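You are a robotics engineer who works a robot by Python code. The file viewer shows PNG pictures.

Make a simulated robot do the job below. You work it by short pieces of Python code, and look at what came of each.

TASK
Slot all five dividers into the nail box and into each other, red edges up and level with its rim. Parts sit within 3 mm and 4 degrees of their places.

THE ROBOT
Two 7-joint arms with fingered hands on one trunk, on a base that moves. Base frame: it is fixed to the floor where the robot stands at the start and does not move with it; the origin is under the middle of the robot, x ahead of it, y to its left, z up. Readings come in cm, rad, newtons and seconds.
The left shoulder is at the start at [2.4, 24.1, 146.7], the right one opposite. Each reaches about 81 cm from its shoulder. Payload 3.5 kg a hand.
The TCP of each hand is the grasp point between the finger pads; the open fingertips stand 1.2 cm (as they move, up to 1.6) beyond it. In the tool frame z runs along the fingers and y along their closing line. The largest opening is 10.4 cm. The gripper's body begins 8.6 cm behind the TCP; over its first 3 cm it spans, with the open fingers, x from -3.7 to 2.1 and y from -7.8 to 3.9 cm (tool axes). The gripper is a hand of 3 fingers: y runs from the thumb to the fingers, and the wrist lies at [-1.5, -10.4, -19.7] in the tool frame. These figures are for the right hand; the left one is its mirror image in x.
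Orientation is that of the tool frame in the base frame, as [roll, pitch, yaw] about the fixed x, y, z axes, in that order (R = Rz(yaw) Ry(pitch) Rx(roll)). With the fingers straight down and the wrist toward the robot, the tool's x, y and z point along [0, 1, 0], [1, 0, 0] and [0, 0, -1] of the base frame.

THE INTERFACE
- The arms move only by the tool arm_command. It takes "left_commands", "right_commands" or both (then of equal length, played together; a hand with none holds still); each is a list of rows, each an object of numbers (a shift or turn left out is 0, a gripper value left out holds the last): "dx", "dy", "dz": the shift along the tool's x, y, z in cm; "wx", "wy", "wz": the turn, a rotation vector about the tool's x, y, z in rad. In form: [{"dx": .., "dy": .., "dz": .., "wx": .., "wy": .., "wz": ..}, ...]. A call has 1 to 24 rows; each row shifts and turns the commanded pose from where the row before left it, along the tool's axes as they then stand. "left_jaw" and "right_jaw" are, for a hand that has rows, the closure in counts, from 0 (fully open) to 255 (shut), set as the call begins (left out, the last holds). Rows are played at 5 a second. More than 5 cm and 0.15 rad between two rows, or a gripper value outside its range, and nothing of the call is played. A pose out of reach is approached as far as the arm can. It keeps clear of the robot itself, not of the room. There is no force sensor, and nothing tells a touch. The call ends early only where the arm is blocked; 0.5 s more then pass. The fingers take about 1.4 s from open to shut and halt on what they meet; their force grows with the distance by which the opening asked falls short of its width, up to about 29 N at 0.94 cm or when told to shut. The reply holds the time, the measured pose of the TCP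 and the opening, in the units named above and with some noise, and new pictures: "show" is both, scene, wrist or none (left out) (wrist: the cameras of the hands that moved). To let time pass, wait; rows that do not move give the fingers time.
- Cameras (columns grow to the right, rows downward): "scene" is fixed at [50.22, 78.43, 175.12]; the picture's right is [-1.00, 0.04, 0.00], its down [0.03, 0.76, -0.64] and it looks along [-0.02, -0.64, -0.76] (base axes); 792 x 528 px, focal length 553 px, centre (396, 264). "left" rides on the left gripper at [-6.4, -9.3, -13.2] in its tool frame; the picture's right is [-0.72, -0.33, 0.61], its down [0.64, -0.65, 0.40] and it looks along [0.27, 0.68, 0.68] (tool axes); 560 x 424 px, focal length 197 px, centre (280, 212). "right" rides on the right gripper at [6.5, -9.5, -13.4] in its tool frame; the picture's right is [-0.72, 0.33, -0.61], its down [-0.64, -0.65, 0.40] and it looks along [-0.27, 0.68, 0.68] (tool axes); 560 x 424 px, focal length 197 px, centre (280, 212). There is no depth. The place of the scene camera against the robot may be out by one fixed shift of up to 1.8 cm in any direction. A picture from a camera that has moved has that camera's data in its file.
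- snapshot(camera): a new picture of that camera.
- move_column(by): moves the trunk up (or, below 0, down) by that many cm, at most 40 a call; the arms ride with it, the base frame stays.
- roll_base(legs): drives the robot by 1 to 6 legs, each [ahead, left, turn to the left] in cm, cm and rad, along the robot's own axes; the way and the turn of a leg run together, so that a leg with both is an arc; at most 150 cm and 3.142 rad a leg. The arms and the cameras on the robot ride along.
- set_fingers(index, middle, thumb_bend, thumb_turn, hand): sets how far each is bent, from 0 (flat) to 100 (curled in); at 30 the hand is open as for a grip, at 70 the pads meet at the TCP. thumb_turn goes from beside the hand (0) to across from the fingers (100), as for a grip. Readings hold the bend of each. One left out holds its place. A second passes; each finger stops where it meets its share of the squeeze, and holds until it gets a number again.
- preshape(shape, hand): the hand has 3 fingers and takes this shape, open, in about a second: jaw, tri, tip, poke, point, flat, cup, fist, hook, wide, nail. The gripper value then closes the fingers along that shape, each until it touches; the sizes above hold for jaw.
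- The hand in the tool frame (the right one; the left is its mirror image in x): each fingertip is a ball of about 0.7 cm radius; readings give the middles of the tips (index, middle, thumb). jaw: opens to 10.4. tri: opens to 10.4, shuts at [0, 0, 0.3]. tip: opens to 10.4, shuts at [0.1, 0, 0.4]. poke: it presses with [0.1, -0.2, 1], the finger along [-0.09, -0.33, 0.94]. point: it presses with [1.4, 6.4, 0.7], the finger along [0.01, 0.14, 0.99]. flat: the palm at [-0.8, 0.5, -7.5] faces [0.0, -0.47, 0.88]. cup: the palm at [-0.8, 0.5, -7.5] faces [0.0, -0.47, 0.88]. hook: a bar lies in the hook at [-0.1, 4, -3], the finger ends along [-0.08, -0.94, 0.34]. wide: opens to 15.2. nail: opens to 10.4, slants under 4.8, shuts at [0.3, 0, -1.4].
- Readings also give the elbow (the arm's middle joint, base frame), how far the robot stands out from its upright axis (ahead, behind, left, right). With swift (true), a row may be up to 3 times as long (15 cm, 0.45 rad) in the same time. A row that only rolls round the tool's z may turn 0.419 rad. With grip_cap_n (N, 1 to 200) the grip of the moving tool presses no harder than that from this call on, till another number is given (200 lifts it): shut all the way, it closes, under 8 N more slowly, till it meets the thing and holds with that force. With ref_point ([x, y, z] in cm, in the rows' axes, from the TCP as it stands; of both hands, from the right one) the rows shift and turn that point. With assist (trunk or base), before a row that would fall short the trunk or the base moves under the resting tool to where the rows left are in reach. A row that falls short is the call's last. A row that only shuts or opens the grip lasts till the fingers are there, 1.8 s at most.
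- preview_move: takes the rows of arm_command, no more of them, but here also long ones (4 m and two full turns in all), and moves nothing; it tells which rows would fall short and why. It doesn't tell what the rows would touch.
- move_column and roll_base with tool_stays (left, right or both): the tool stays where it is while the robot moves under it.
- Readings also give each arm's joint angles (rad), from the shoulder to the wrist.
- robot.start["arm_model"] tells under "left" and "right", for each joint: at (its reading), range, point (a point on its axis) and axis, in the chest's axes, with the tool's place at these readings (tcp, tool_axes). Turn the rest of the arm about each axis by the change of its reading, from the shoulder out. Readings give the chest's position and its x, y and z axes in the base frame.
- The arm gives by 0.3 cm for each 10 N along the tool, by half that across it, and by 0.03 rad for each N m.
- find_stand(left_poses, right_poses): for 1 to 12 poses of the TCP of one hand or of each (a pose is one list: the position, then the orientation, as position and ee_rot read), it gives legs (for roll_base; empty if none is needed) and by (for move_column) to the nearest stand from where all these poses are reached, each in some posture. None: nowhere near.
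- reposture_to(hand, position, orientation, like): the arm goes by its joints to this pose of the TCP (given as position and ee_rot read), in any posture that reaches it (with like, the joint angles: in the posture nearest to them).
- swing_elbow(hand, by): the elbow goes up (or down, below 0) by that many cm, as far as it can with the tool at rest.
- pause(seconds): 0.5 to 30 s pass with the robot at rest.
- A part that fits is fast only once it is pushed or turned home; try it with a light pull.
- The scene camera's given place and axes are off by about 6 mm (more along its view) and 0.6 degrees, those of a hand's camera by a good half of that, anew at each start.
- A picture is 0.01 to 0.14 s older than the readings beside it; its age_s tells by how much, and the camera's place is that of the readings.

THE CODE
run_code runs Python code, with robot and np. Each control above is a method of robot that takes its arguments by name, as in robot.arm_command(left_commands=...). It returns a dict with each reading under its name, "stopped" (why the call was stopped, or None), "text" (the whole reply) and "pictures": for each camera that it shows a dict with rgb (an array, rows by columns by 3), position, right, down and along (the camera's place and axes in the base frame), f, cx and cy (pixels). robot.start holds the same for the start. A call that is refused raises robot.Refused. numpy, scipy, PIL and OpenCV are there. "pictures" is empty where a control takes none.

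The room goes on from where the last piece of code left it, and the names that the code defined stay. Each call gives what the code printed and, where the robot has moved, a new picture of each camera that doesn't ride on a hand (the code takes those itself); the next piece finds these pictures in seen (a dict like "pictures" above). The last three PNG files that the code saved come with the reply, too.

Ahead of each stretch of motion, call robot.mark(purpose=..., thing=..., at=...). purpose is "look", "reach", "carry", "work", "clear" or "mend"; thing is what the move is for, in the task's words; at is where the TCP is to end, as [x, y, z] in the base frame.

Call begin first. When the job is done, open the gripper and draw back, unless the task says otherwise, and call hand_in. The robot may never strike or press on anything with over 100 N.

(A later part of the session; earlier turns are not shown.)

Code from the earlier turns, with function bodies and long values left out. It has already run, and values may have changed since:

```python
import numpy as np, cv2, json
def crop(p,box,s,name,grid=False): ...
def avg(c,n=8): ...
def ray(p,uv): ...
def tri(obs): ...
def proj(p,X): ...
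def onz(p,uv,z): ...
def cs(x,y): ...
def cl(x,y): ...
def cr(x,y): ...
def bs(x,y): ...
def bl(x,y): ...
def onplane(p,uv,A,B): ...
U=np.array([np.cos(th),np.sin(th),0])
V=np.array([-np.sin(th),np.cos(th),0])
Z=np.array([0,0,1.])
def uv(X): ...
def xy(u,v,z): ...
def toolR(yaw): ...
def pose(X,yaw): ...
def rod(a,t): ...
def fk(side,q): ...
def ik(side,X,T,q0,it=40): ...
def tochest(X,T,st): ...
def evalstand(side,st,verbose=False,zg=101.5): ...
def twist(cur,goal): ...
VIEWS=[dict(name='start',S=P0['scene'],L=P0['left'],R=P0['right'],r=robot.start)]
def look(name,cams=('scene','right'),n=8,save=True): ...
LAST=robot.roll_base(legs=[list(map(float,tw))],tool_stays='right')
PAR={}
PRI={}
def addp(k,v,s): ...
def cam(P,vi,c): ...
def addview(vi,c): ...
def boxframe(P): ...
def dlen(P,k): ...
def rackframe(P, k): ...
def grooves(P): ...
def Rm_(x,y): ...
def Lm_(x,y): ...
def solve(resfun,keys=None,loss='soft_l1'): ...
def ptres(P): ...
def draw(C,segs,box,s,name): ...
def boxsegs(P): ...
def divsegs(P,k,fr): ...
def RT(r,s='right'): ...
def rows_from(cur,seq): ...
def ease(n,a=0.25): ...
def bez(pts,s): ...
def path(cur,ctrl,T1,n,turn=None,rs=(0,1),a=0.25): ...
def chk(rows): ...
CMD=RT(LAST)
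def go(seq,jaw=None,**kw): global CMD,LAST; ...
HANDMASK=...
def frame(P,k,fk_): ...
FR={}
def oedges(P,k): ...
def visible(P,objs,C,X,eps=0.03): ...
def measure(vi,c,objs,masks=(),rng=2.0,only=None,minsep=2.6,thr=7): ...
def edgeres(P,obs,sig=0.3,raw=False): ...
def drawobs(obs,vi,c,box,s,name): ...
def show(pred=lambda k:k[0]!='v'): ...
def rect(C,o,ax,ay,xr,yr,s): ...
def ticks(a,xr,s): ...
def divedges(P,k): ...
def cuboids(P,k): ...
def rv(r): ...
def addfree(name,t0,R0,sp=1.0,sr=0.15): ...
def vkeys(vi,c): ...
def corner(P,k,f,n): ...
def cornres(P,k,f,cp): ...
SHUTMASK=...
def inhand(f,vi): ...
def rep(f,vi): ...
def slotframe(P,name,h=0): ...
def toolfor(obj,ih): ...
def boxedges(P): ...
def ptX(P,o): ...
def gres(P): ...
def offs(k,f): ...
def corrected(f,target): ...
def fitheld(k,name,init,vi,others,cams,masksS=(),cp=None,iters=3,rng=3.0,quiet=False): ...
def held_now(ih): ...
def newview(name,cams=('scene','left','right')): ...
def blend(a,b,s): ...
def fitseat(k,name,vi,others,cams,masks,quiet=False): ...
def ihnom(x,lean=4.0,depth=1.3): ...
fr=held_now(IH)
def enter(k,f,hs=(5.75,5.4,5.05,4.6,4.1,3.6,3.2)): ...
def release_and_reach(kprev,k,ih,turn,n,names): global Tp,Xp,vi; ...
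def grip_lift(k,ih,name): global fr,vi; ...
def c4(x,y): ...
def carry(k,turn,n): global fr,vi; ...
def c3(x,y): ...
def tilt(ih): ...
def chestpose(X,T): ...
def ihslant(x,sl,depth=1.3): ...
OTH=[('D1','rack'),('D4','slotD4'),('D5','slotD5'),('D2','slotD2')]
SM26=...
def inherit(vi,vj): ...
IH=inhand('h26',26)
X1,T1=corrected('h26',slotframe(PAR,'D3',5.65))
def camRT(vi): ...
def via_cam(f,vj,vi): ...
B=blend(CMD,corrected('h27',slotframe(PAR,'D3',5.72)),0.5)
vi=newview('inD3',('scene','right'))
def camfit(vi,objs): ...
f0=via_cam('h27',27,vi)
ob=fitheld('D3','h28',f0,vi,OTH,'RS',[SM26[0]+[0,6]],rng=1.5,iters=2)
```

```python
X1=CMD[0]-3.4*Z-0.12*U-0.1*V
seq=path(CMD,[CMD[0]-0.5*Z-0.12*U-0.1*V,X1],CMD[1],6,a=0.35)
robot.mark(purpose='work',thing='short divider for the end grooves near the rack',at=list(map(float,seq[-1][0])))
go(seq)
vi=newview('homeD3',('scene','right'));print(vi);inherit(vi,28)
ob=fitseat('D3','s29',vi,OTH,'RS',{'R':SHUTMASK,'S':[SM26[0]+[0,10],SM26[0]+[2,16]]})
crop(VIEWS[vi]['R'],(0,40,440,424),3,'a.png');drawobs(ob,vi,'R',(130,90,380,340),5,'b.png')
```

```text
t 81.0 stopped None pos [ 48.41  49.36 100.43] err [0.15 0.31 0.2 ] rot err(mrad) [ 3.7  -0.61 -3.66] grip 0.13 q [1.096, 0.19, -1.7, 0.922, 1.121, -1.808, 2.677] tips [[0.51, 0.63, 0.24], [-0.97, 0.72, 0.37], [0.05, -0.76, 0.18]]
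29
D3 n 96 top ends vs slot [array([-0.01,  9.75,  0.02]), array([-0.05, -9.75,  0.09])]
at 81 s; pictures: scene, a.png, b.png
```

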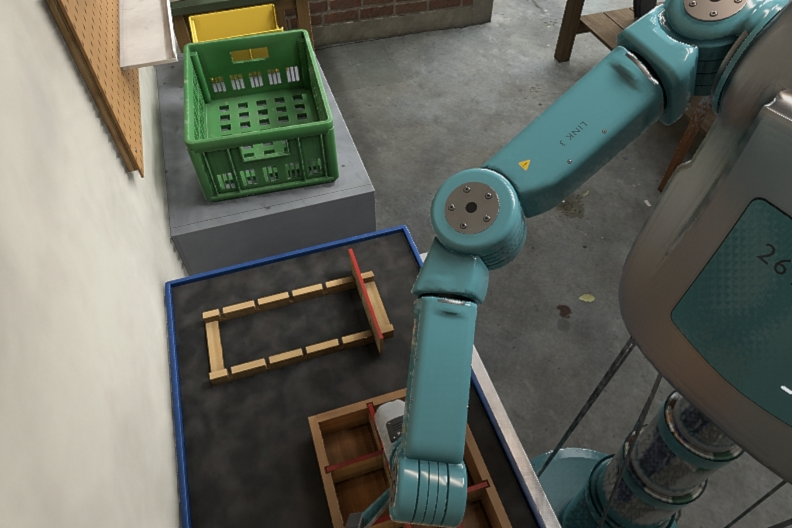

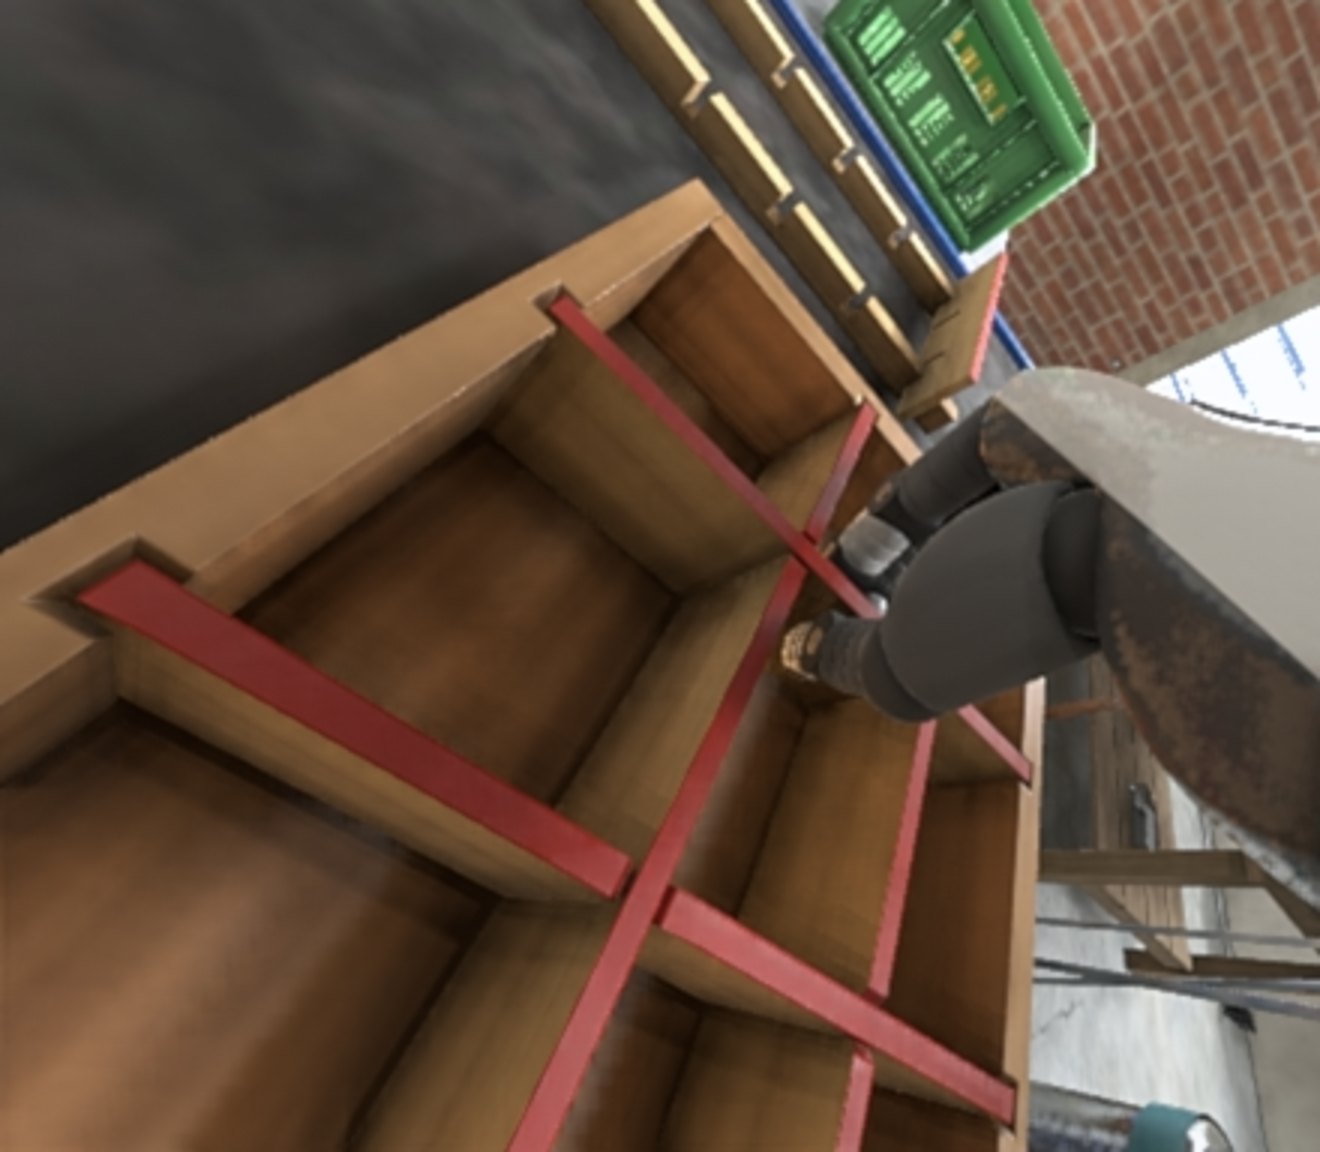

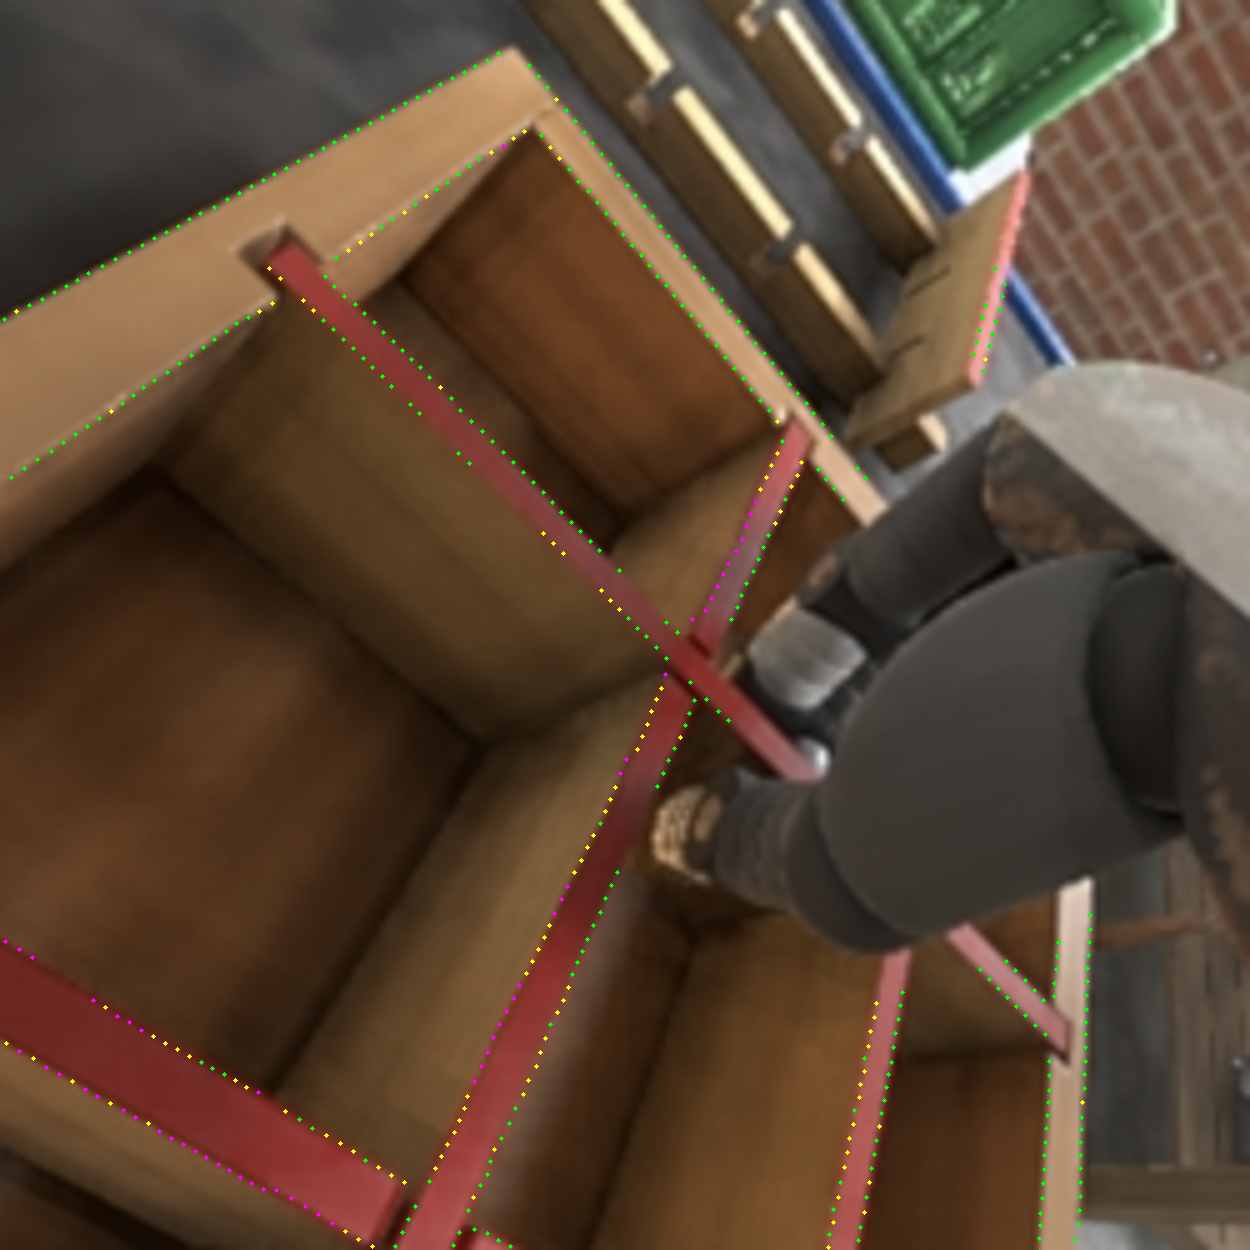

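```python
IH1=ihnom(1.55,0)
release_and_reach('D3','D1',IH1,np.pi/2,15,['short divider for the end grooves near the rack','last short divider'])
draw(cam(PAR,vi,'R'),divsegs(PAR,'D1',rackframe(PAR,'D1'))+boxsegs(PAR),(0,100,420,424),3,'a.png')
draw(cam(PAR,vi,'S'),boxsegs(PAR)+sum([divsegs(PAR,k,slotframe(PAR,k)) for k in ['D4','D5','D2','D3']],[]),(295,365,525,528),5,'b.png')
```

```text
(np.float64(2.1375893125645127), np.float64(0.1253470089433713))
every row is in reach
right fingertips at the last pose, as now bent (base frame): [[53.9, 25.0, 99.8], [54.4, 23.6, 99.7], [52.7, 24.2, 99.9]]
t 83.4 stopped None pos [ 48.32  49.19 104.82] err [0.06 0.14 0.09] rot err(mrad) [ 5.61 -0.1  -5.95] grip 3.16 q [1.182, 0.274, -1.696, 1.122, 1.192, -1.902, 2.752] tips [[0.55, 2.23, 0.46], [-1.09, 2.28, 0.42], [0.01, -2.38, 0.28]]
t 87.0 stopped None pos [ 53.6   24.24 104.08] err [ 0.1  -0.03 -0.16] rot err(mrad) [ 1.41 -1.31 -1.45] grip 3.16 q [1.339, 1.491, -2.189, 1.998, 0.152, -0.67, 1.723] tips [[0.55, 2.23, 0.46], [-1.09, 2.28, 0.42], [0.01, -2.38, 0.28]]
31
at 87 s; pictures: scene, a.png, b.png
```

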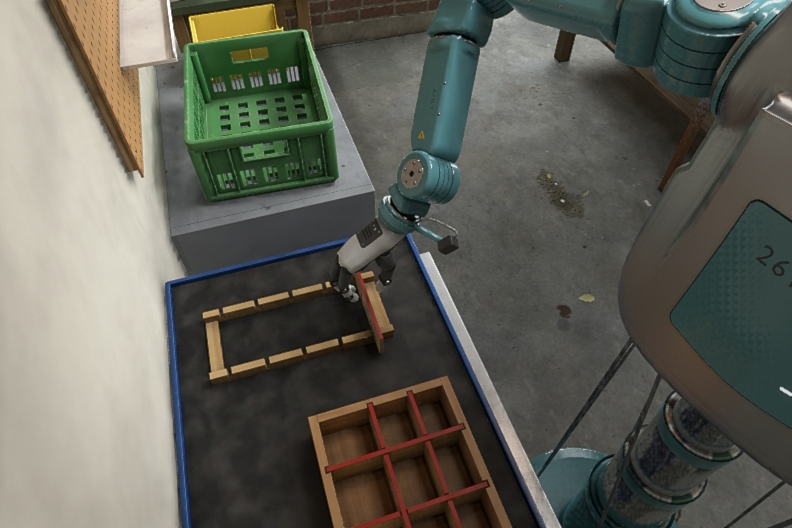

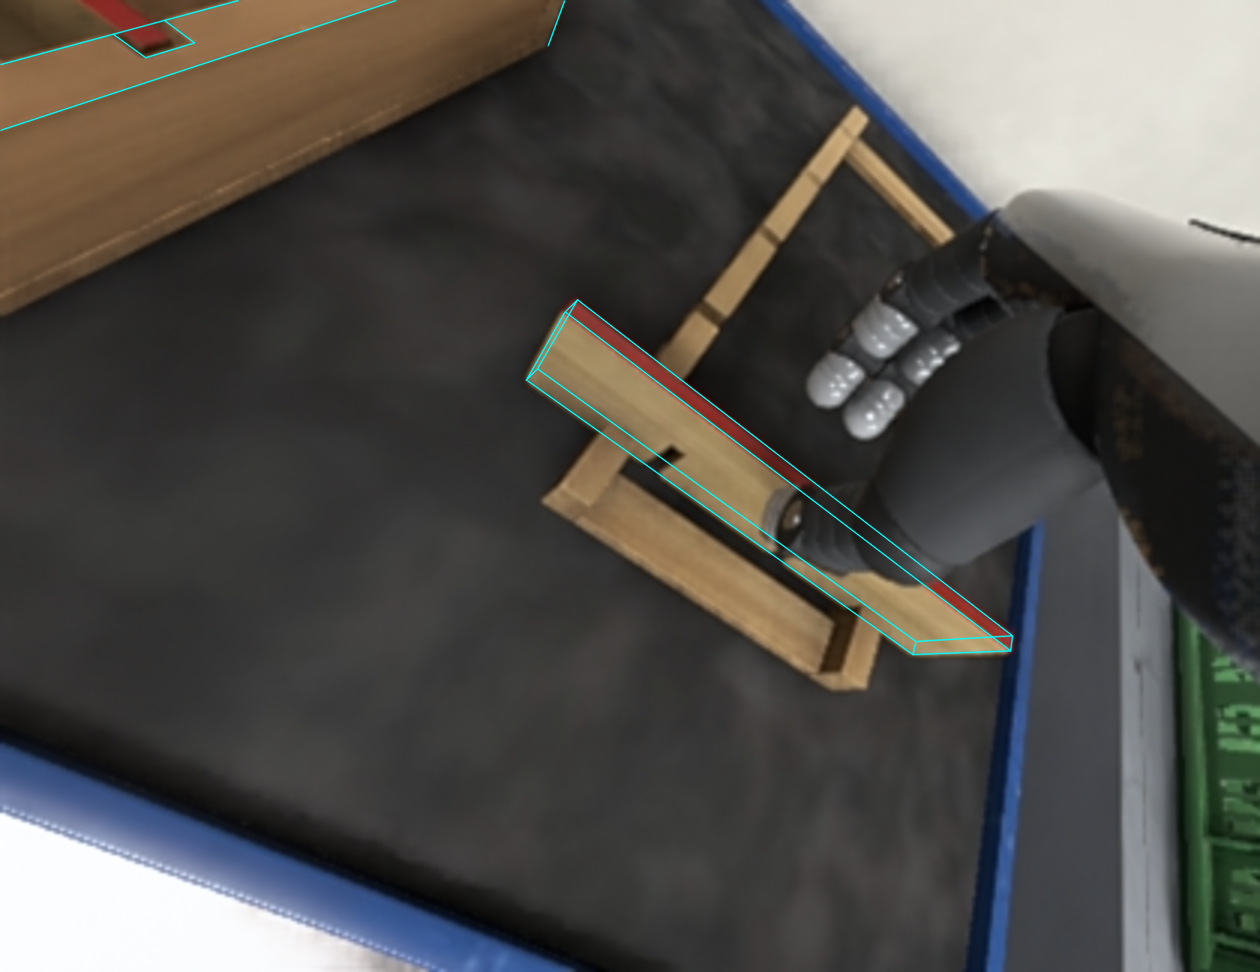

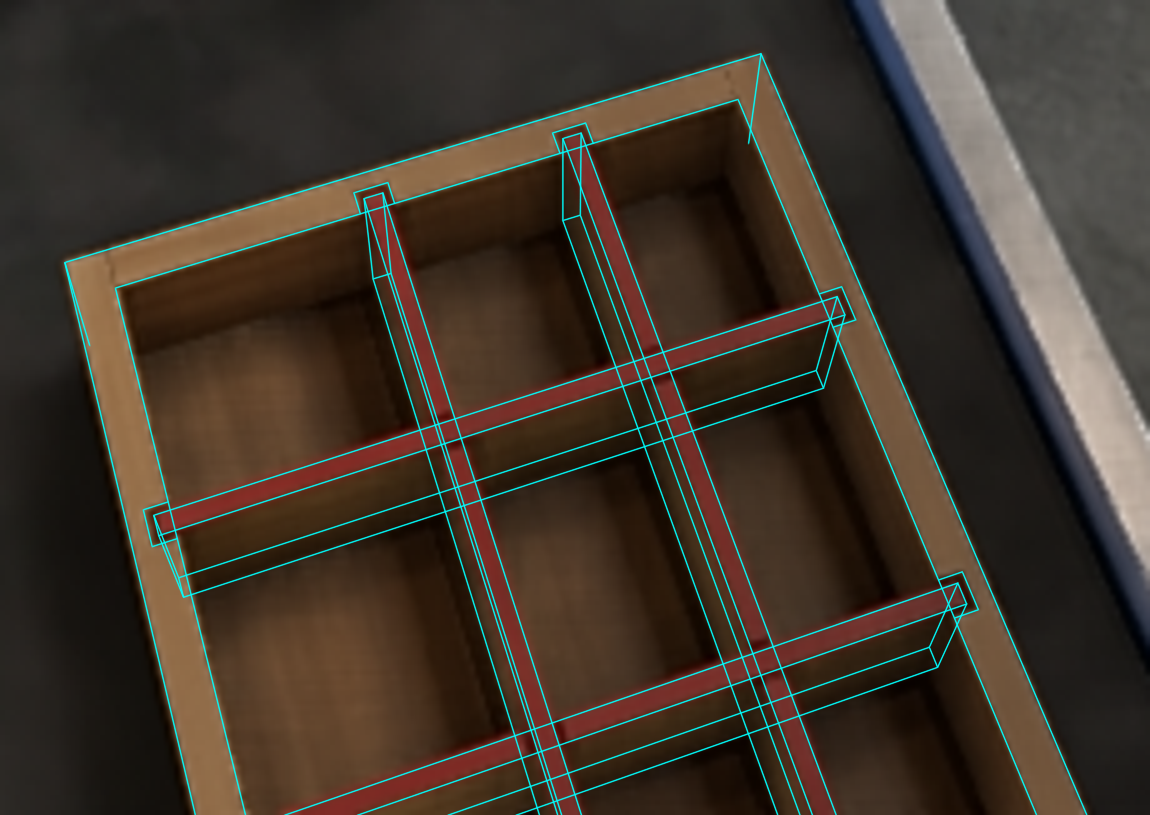

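```python
grip_lift('D1',IH1,'last short divider')
```

```text
t 88.1 stopped None pos [ 53.49  24.43 100.07] err [-0.01  0.16 -0.17] rot err(mrad) [ 1.41 -1.31 -3.45] grip 3.16 q [1.213, 1.377, -2.185, 1.88, -0.014, -0.646, 1.939] tips [[0.55, 2.23, 0.46], [-1.09, 2.28, 0.42], [0.01, -2.38, 0.28]]
t 89.9 stopped None pos [ 53.51  24.43 100.11] err [ 0.01  0.16 -0.13] rot err(mrad) [ 2.01 -3.42 -3.45] grip 0.19 q [1.215, 1.379, -2.185, 1.881, -0.012, -0.648, 1.937] tips [[0.61, 0.6, 0.38], [-1.08, 0.55, 0.29], [0.02, -1.18, 0.29]]
t 91.5 stopped None pos [ 53.38  24.32 107.62] err [-0.12  0.05 -0.12] rot err(mrad) [ 2.01 -3.41 -1.45] grip 0.04 q [1.363, 1.583, -2.093, 2.087, 0.309, -0.71, 1.532] tips [[0.6, 0.5, 0.25], [-0.95, 0.51, 0.44], [0.03, -0.84, 0.23]]
32
at 92 s; pictures: scene, a.png
```

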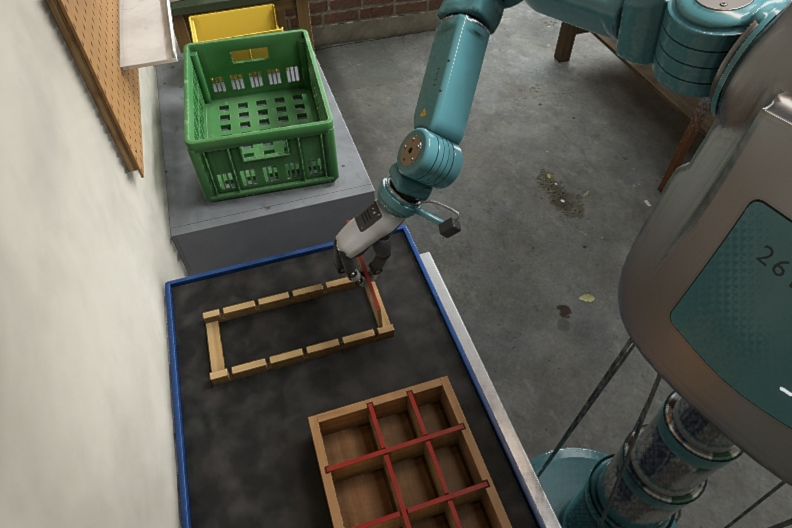

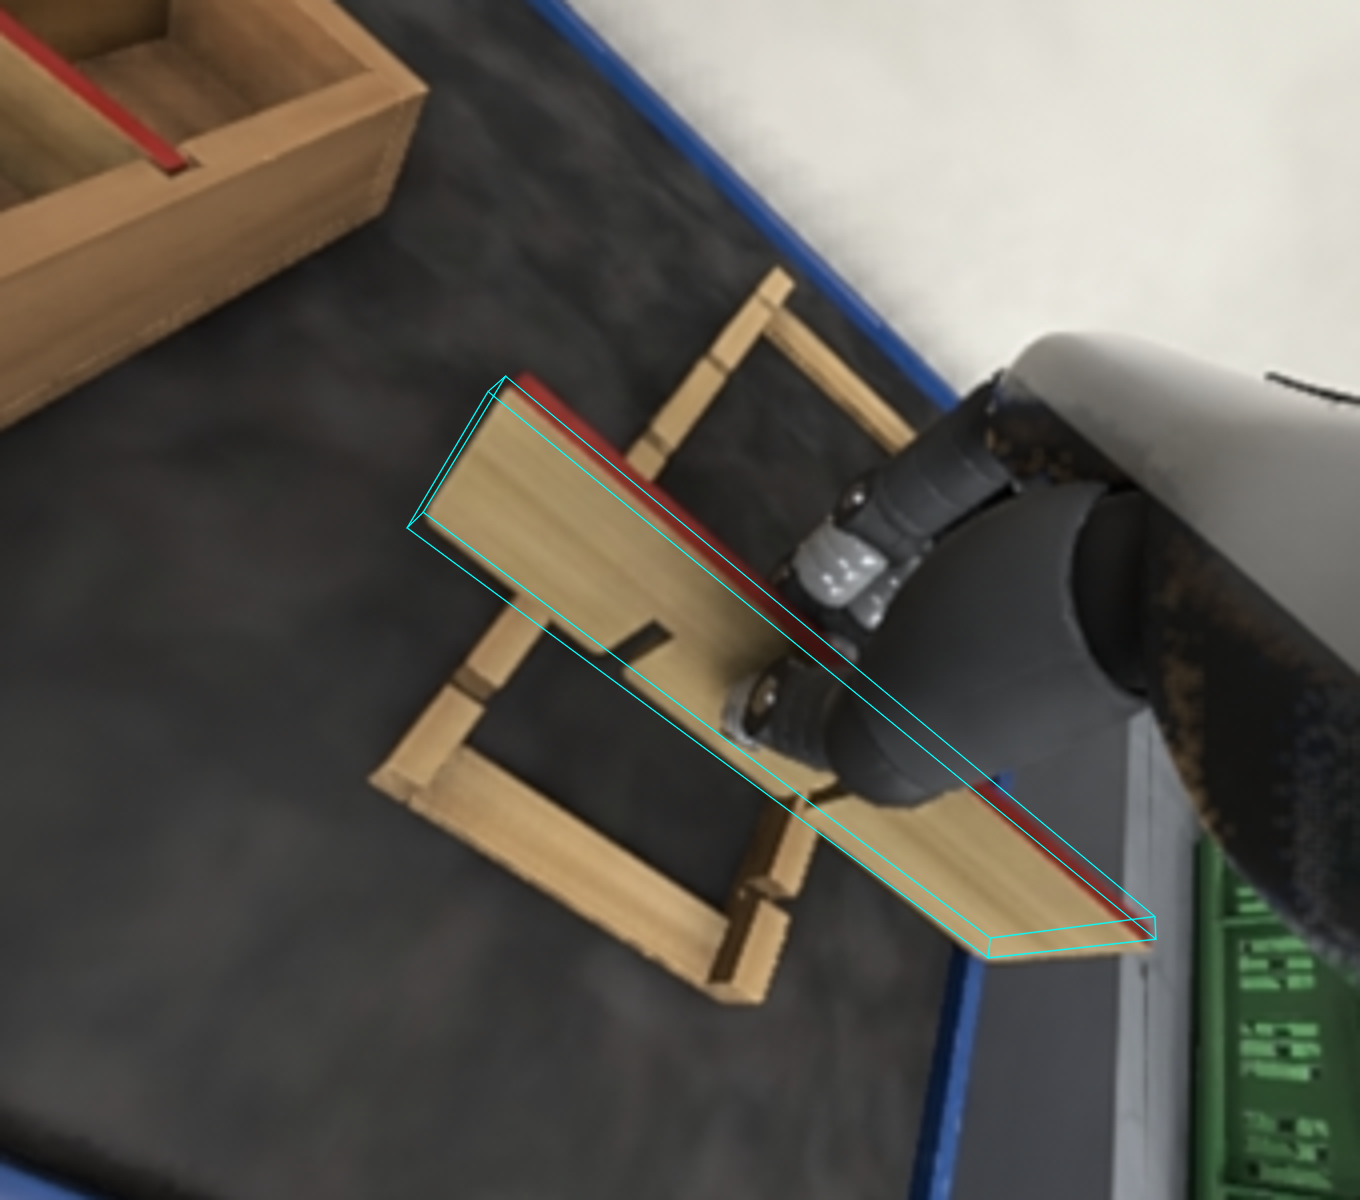

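```python
cp=[(vi,'R','+',c4(518,378)),(vi,'R','+bn',c4(424,520)),(vi,'R','-',c4(1152,940)),(vi,'R','-bn',c4(985,963))]
OTH=[('D3','slotD3'),('D4','slotD4'),('D5','slotD5'),('D2','slotD2')]
ob=fitheld('D1','h32',fr,vi,OTH,'R',cp=cp,rng=2)
IH=inhand('h32',vi)
carry('D1',np.pi/2,18)
```

```text
n 169 median res 0.05529771057477889 sd [0.05 0.04 0.05 0.34 0.25 0.29]
h32 off (normal,length,up) [-42.28   3.24   7.24] rot deg [  2.79   0.88 -91.59] bottom ends [array([-32.61,   3.17,   2.38]), array([-51.73,   3.71,   1.99])]
h32 in hand t [-1.6   0.15 -1.37] rot(deg, about normal/length/up) [ 1.14  2.42 -1.11]
(np.float64(2.7809023915036186), np.float64(0.10830931966368015))
every row is in reach
right fingertips at the last pose, as now bent (base frame): [[43.1, 64.2, 100.0], [44.5, 64.7, 99.9], [44.1, 63.1, 100.0]]
t 95.5 stopped None pos [ 43.76  63.85 106.71] err [ 0.06  0.1  -0.03] rot err(mrad) [ 1.52 -6.47 -3.25] grip 0.02 q [1.703, 0.244, -2.581, 1.433, 0.471, 0.215, 1.185] tips [[0.57, 0.64, 0.38], [-1.16, 0.41, 0.31], [0.25, -0.84, 0.17]]
33
at 96 s; pictures: scene, a.png, b.png, c.png
```

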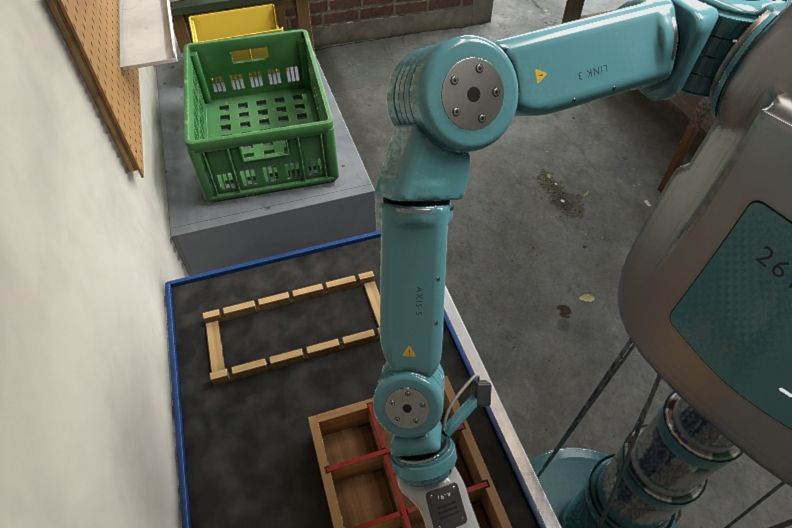

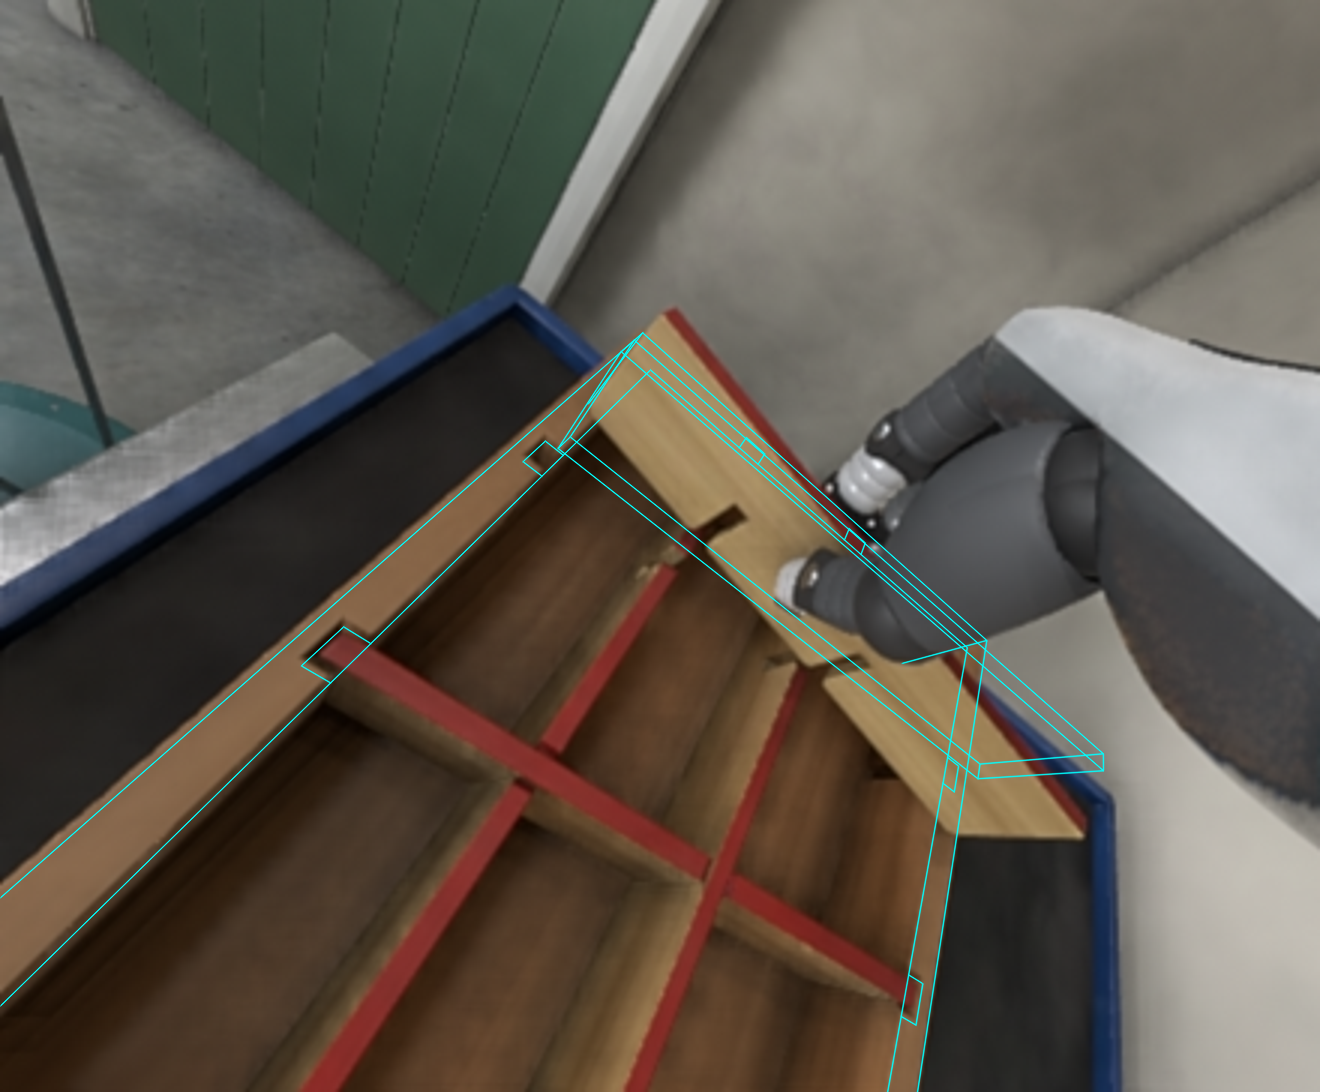

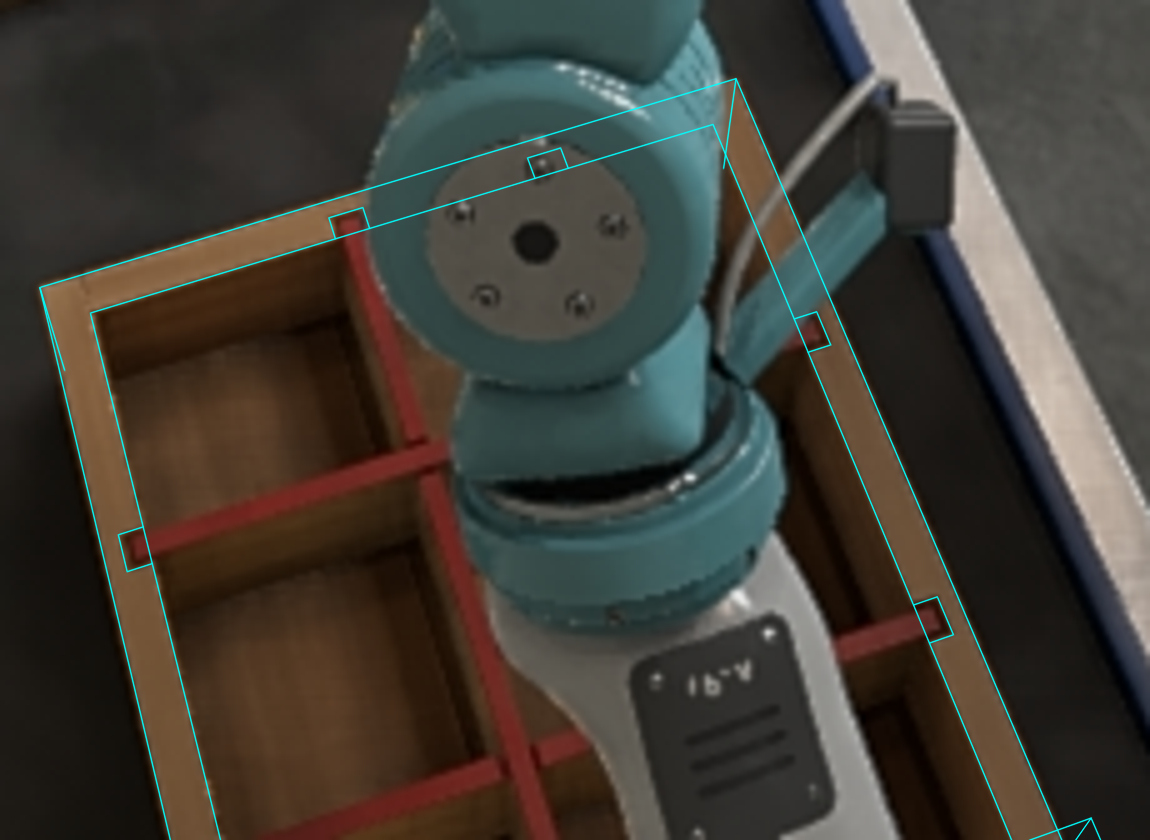

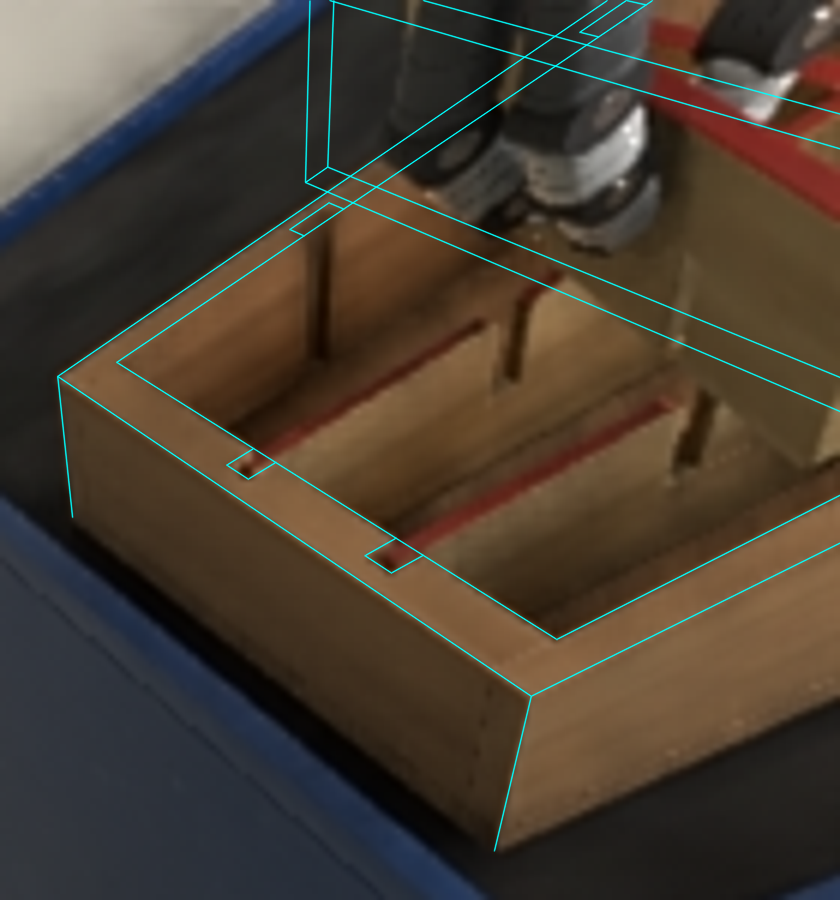

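```python
for k in vkeys(vi,'R'): PRI[k]=(0,PRI[k][1]*3)
cp=[(vi,'R','+',c3(670,311)),(vi,'R','+bn',c3(589,412)),(vi,'R','-',c3(1086,828)),(vi,'R','-bn',c3(948,833)),(vi,'L','+bf',(420+800/6,467/6))]
HANDMASK['L'].append(np.array([(475,0),(560,0),(560,10),(548,24),(533,22),(533,42),(515,46),(490,40),(478,25)]))
ob=fitheld('D1','h33',fr,vi,OTH,'RL',cp=cp,rng=2,iters=4)
show(lambda k:k in vkeys(vi,'R'))
drawobs(ob,vi,'R',(0,60,440,424),3,'a.png')
draw(cam(PAR,vi,'L'),boxsegs(PAR)+divsegs(PAR,'D1',FR['h33'](PAR)),(420,0,560,150),6,'b.png')
crop(VIEWS[vi]['R'],(230,180,350,300),9,'c.png')
print(LAST['text'])
```

```text
n 195 median res 0.09893647004244135 sd [0.01 0.02 0.01 0.11 0.14 0.08]
h33 off (normal,length,up) [-0.29 -0.05  6.23] rot deg [  1.74   1.23 -11.31] bottom ends [array([1.49, 9.49, 1.44]), array([-2.27, -9.26,  0.9 ])]
h33 in hand t [-1.57 -0.22 -1.24] rot(deg, about normal/length/up) [  3.04   3.75 -12.26]
v33Rt0=0.0417±0.000, v33Rr0=-0.0036±0.000, v33Rt1=0.1308±0.000, v33Rr1=-0.0032±0.000, v33Rt2=0.0882±0.000, v33Rr2=-0.0018±0.000
time: 95.5
left_position: [9.28, 90.57, 122.66]
left_ee_rot: [-3.141, 0.001, 2.145]
left_grip_width: 10.37
left_shape: jaw
left_bend: [30.0, 30.0, 30.0, 97.0]
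left_fingertips: [[-0.67, 5.75, 0.3], [1.15, 5.94, 0.46], [0.09, -5.93, 0.16]]
left_joint angles: [-0.222, 0.925, 0.37, 2.513, 0.855, -1.569, 0.545]
left_elbow: [-24.56, 85.23, 128.98]
right_position: [43.76, 63.85, 106.71]
right_ee_rot: [3.1, 0.027, -2.841]
right_grip_width: 0.02
right_shape: jaw
right_bend: [70.0, 71.0, 68.0, 100.0]
right_fingertips: [[0.57, 0.64, 0.38], [-1.16, 0.41, 0.31], [0.25, -0.84, 0.17]]
right_joint angles: [1.703, 0.244, -2.581, 1.433, 0.471, 0.215, 1.185]
right_elbow: [44.02, 35.98, 147.34]
right joints allow a turn about the tool's z of: [3.316, -1.222]
trunk travel left (down, up): [-56.1, 19.3]
robot x, y, heading: [0.79, 43.61, 0.574]
stands out: [50.9, 24.0, 56.5, 37.0]
chest position: [1.22, 43.89, 146.43]
chest axes: [[0.8392, 0.5438, -0.0106], [-0.5438, 0.8392, -0.0001], [0.0088, 0.0059, 0.9999]]
at 96 s; pictures: a.png, b.png, c.png
```

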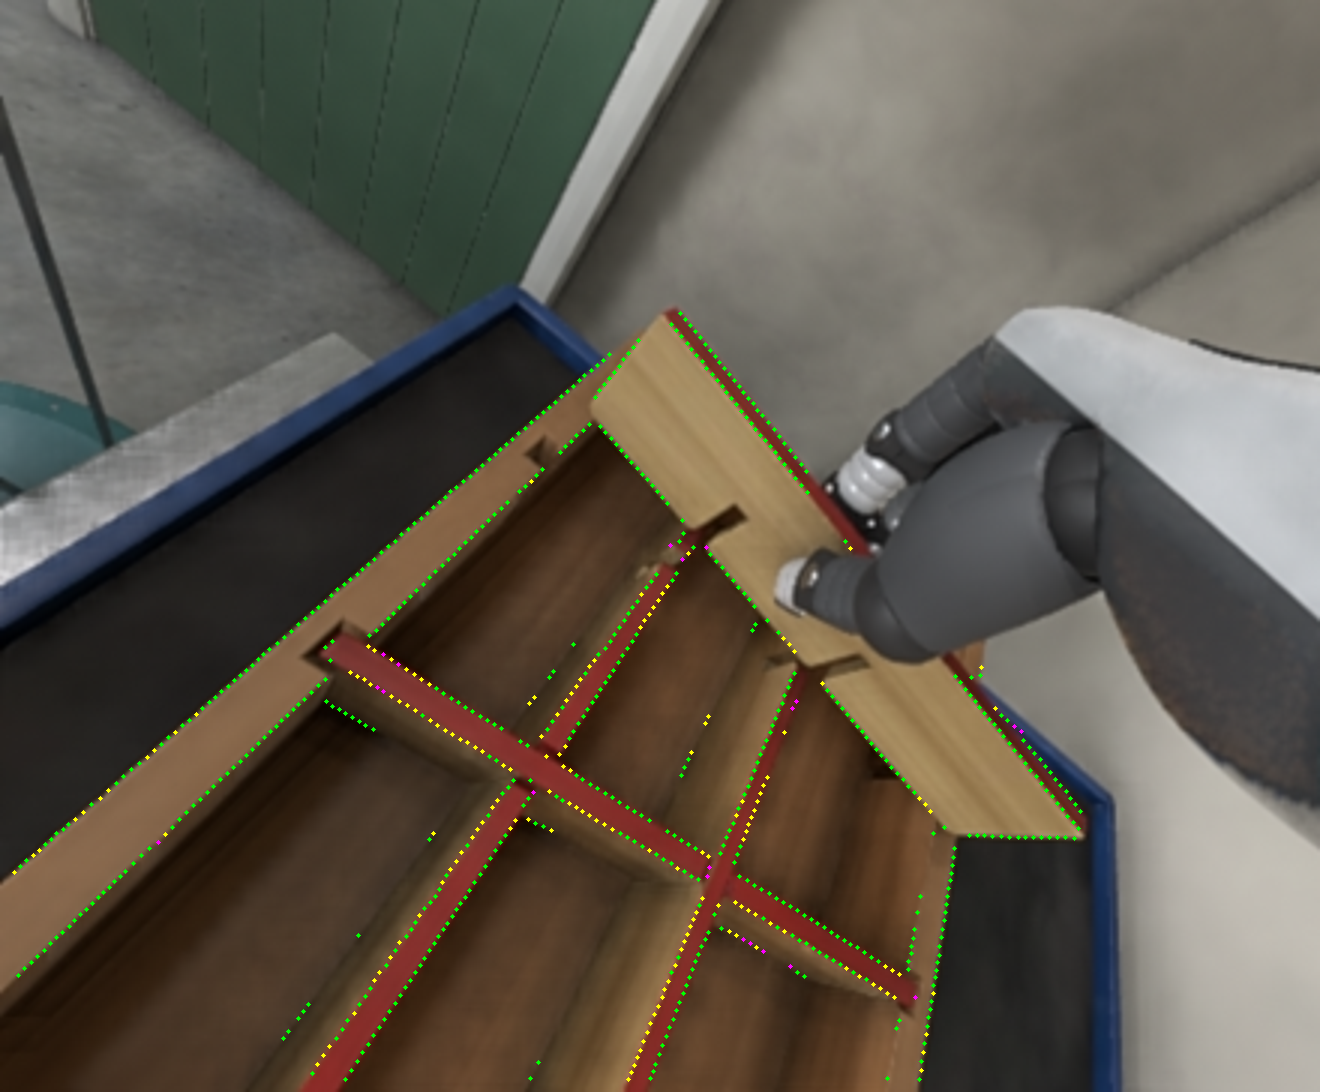

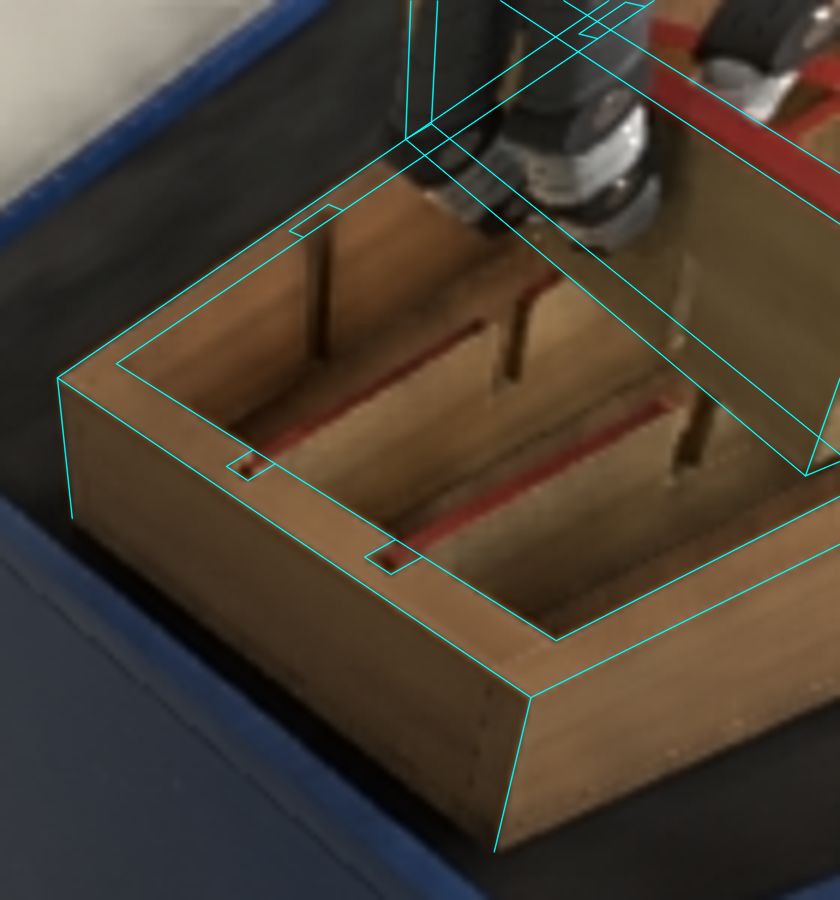

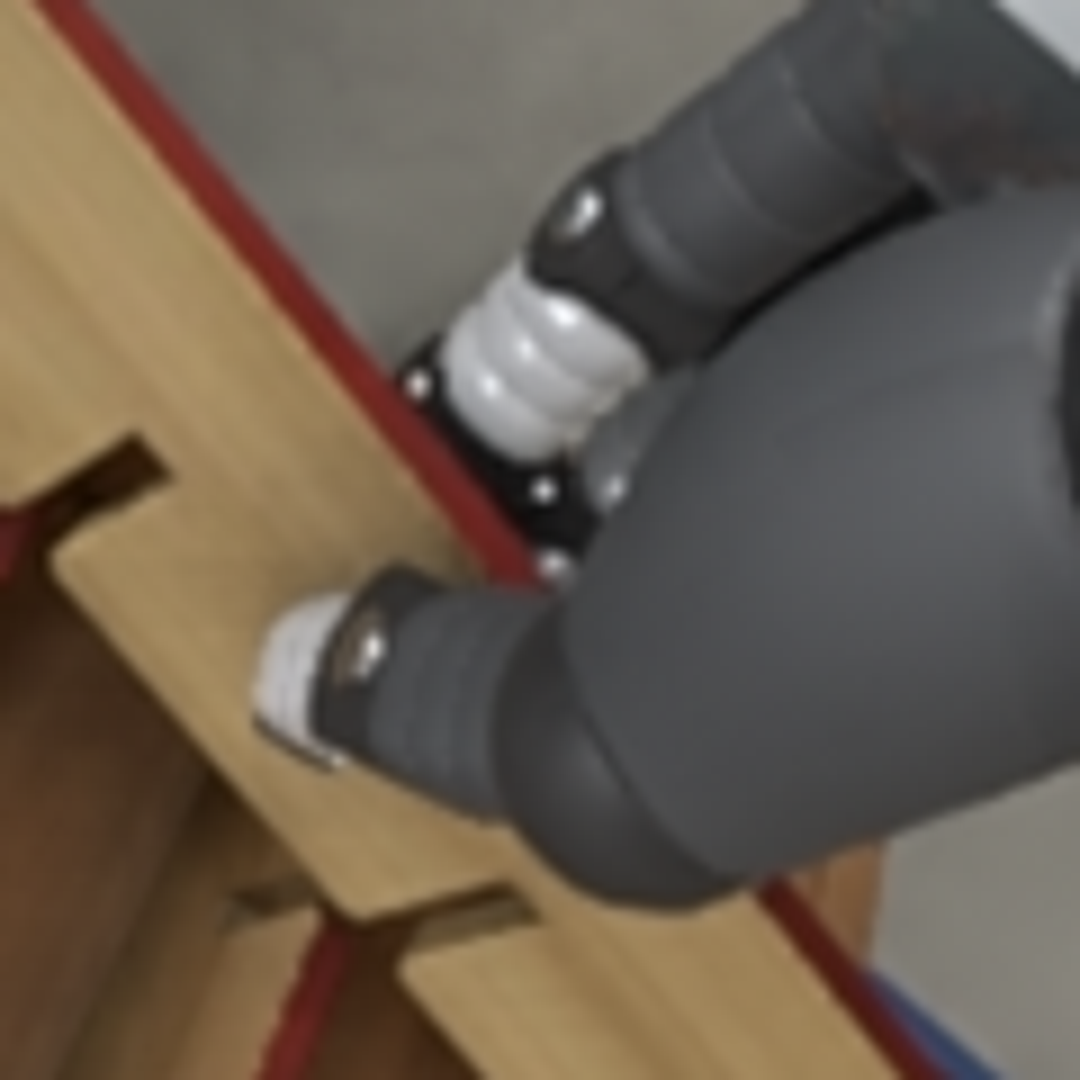

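```python
IH=inhand('h33',33)
X1,T1=corrected('h33',slotframe(PAR,'D1',5.9))
seq=path(CMD,[X1],T1,6,a=0.4)
pv=robot.preview_move(right_commands=rows_from(CMD,seq+[(X1-3*Z,T1),(X1-6*Z,T1)]))['text'];print(pv)
assert 'every row is in reach' in pv
go(seq)
vi=newview('lowD1');print(vi);inherit(vi,33)
addfree('h34',*via_cam('h33',33,vi));camfit(vi,[('box','box'),('D1','h34')]+OTH)
f0=via_cam('h33',33,vi);addfree('h34',*f0);offs('D1','h34')
draw(cam(PAR,vi,'R'),boxsegs(PAR)+divsegs(PAR,'D1',f0),(0,60,440,424),3,'a.png')
draw(cam(PAR,vi,'L'),boxsegs(PAR)+divsegs(PAR,'D1',f0),(420,0,560,150),6,'b.png')
```

```text
every row is in reach
right fingertips at the last pose, as now bent (base frame): [[43.0, 64.2, 100.0], [44.5, 64.8, 100.2], [43.9, 63.0, 100.1]]
t 97.2 stopped None pos [ 43.77  63.9  106.38] err [0.08 0.15 0.02] rot err(mrad) [ 1.34 -4.92 -4.06] grip 0.01 q [1.642, 0.267, -2.515, 1.328, 0.178, 0.374, 1.253] tips [[0.66, 0.29, 0.32], [-0.9, 0.78, 0.43], [-0.35, -0.98, 0.18]]
34
h34 off (normal,length,up) [-0.04 -0.14  6.01] rot deg [ 0.16 -0.16  0.23] bottom ends [array([-0.07,  9.44,  0.97]), array([ 0.01, -9.69,  0.91])]
at 97 s; pictures: scene, a.png, b.png
```

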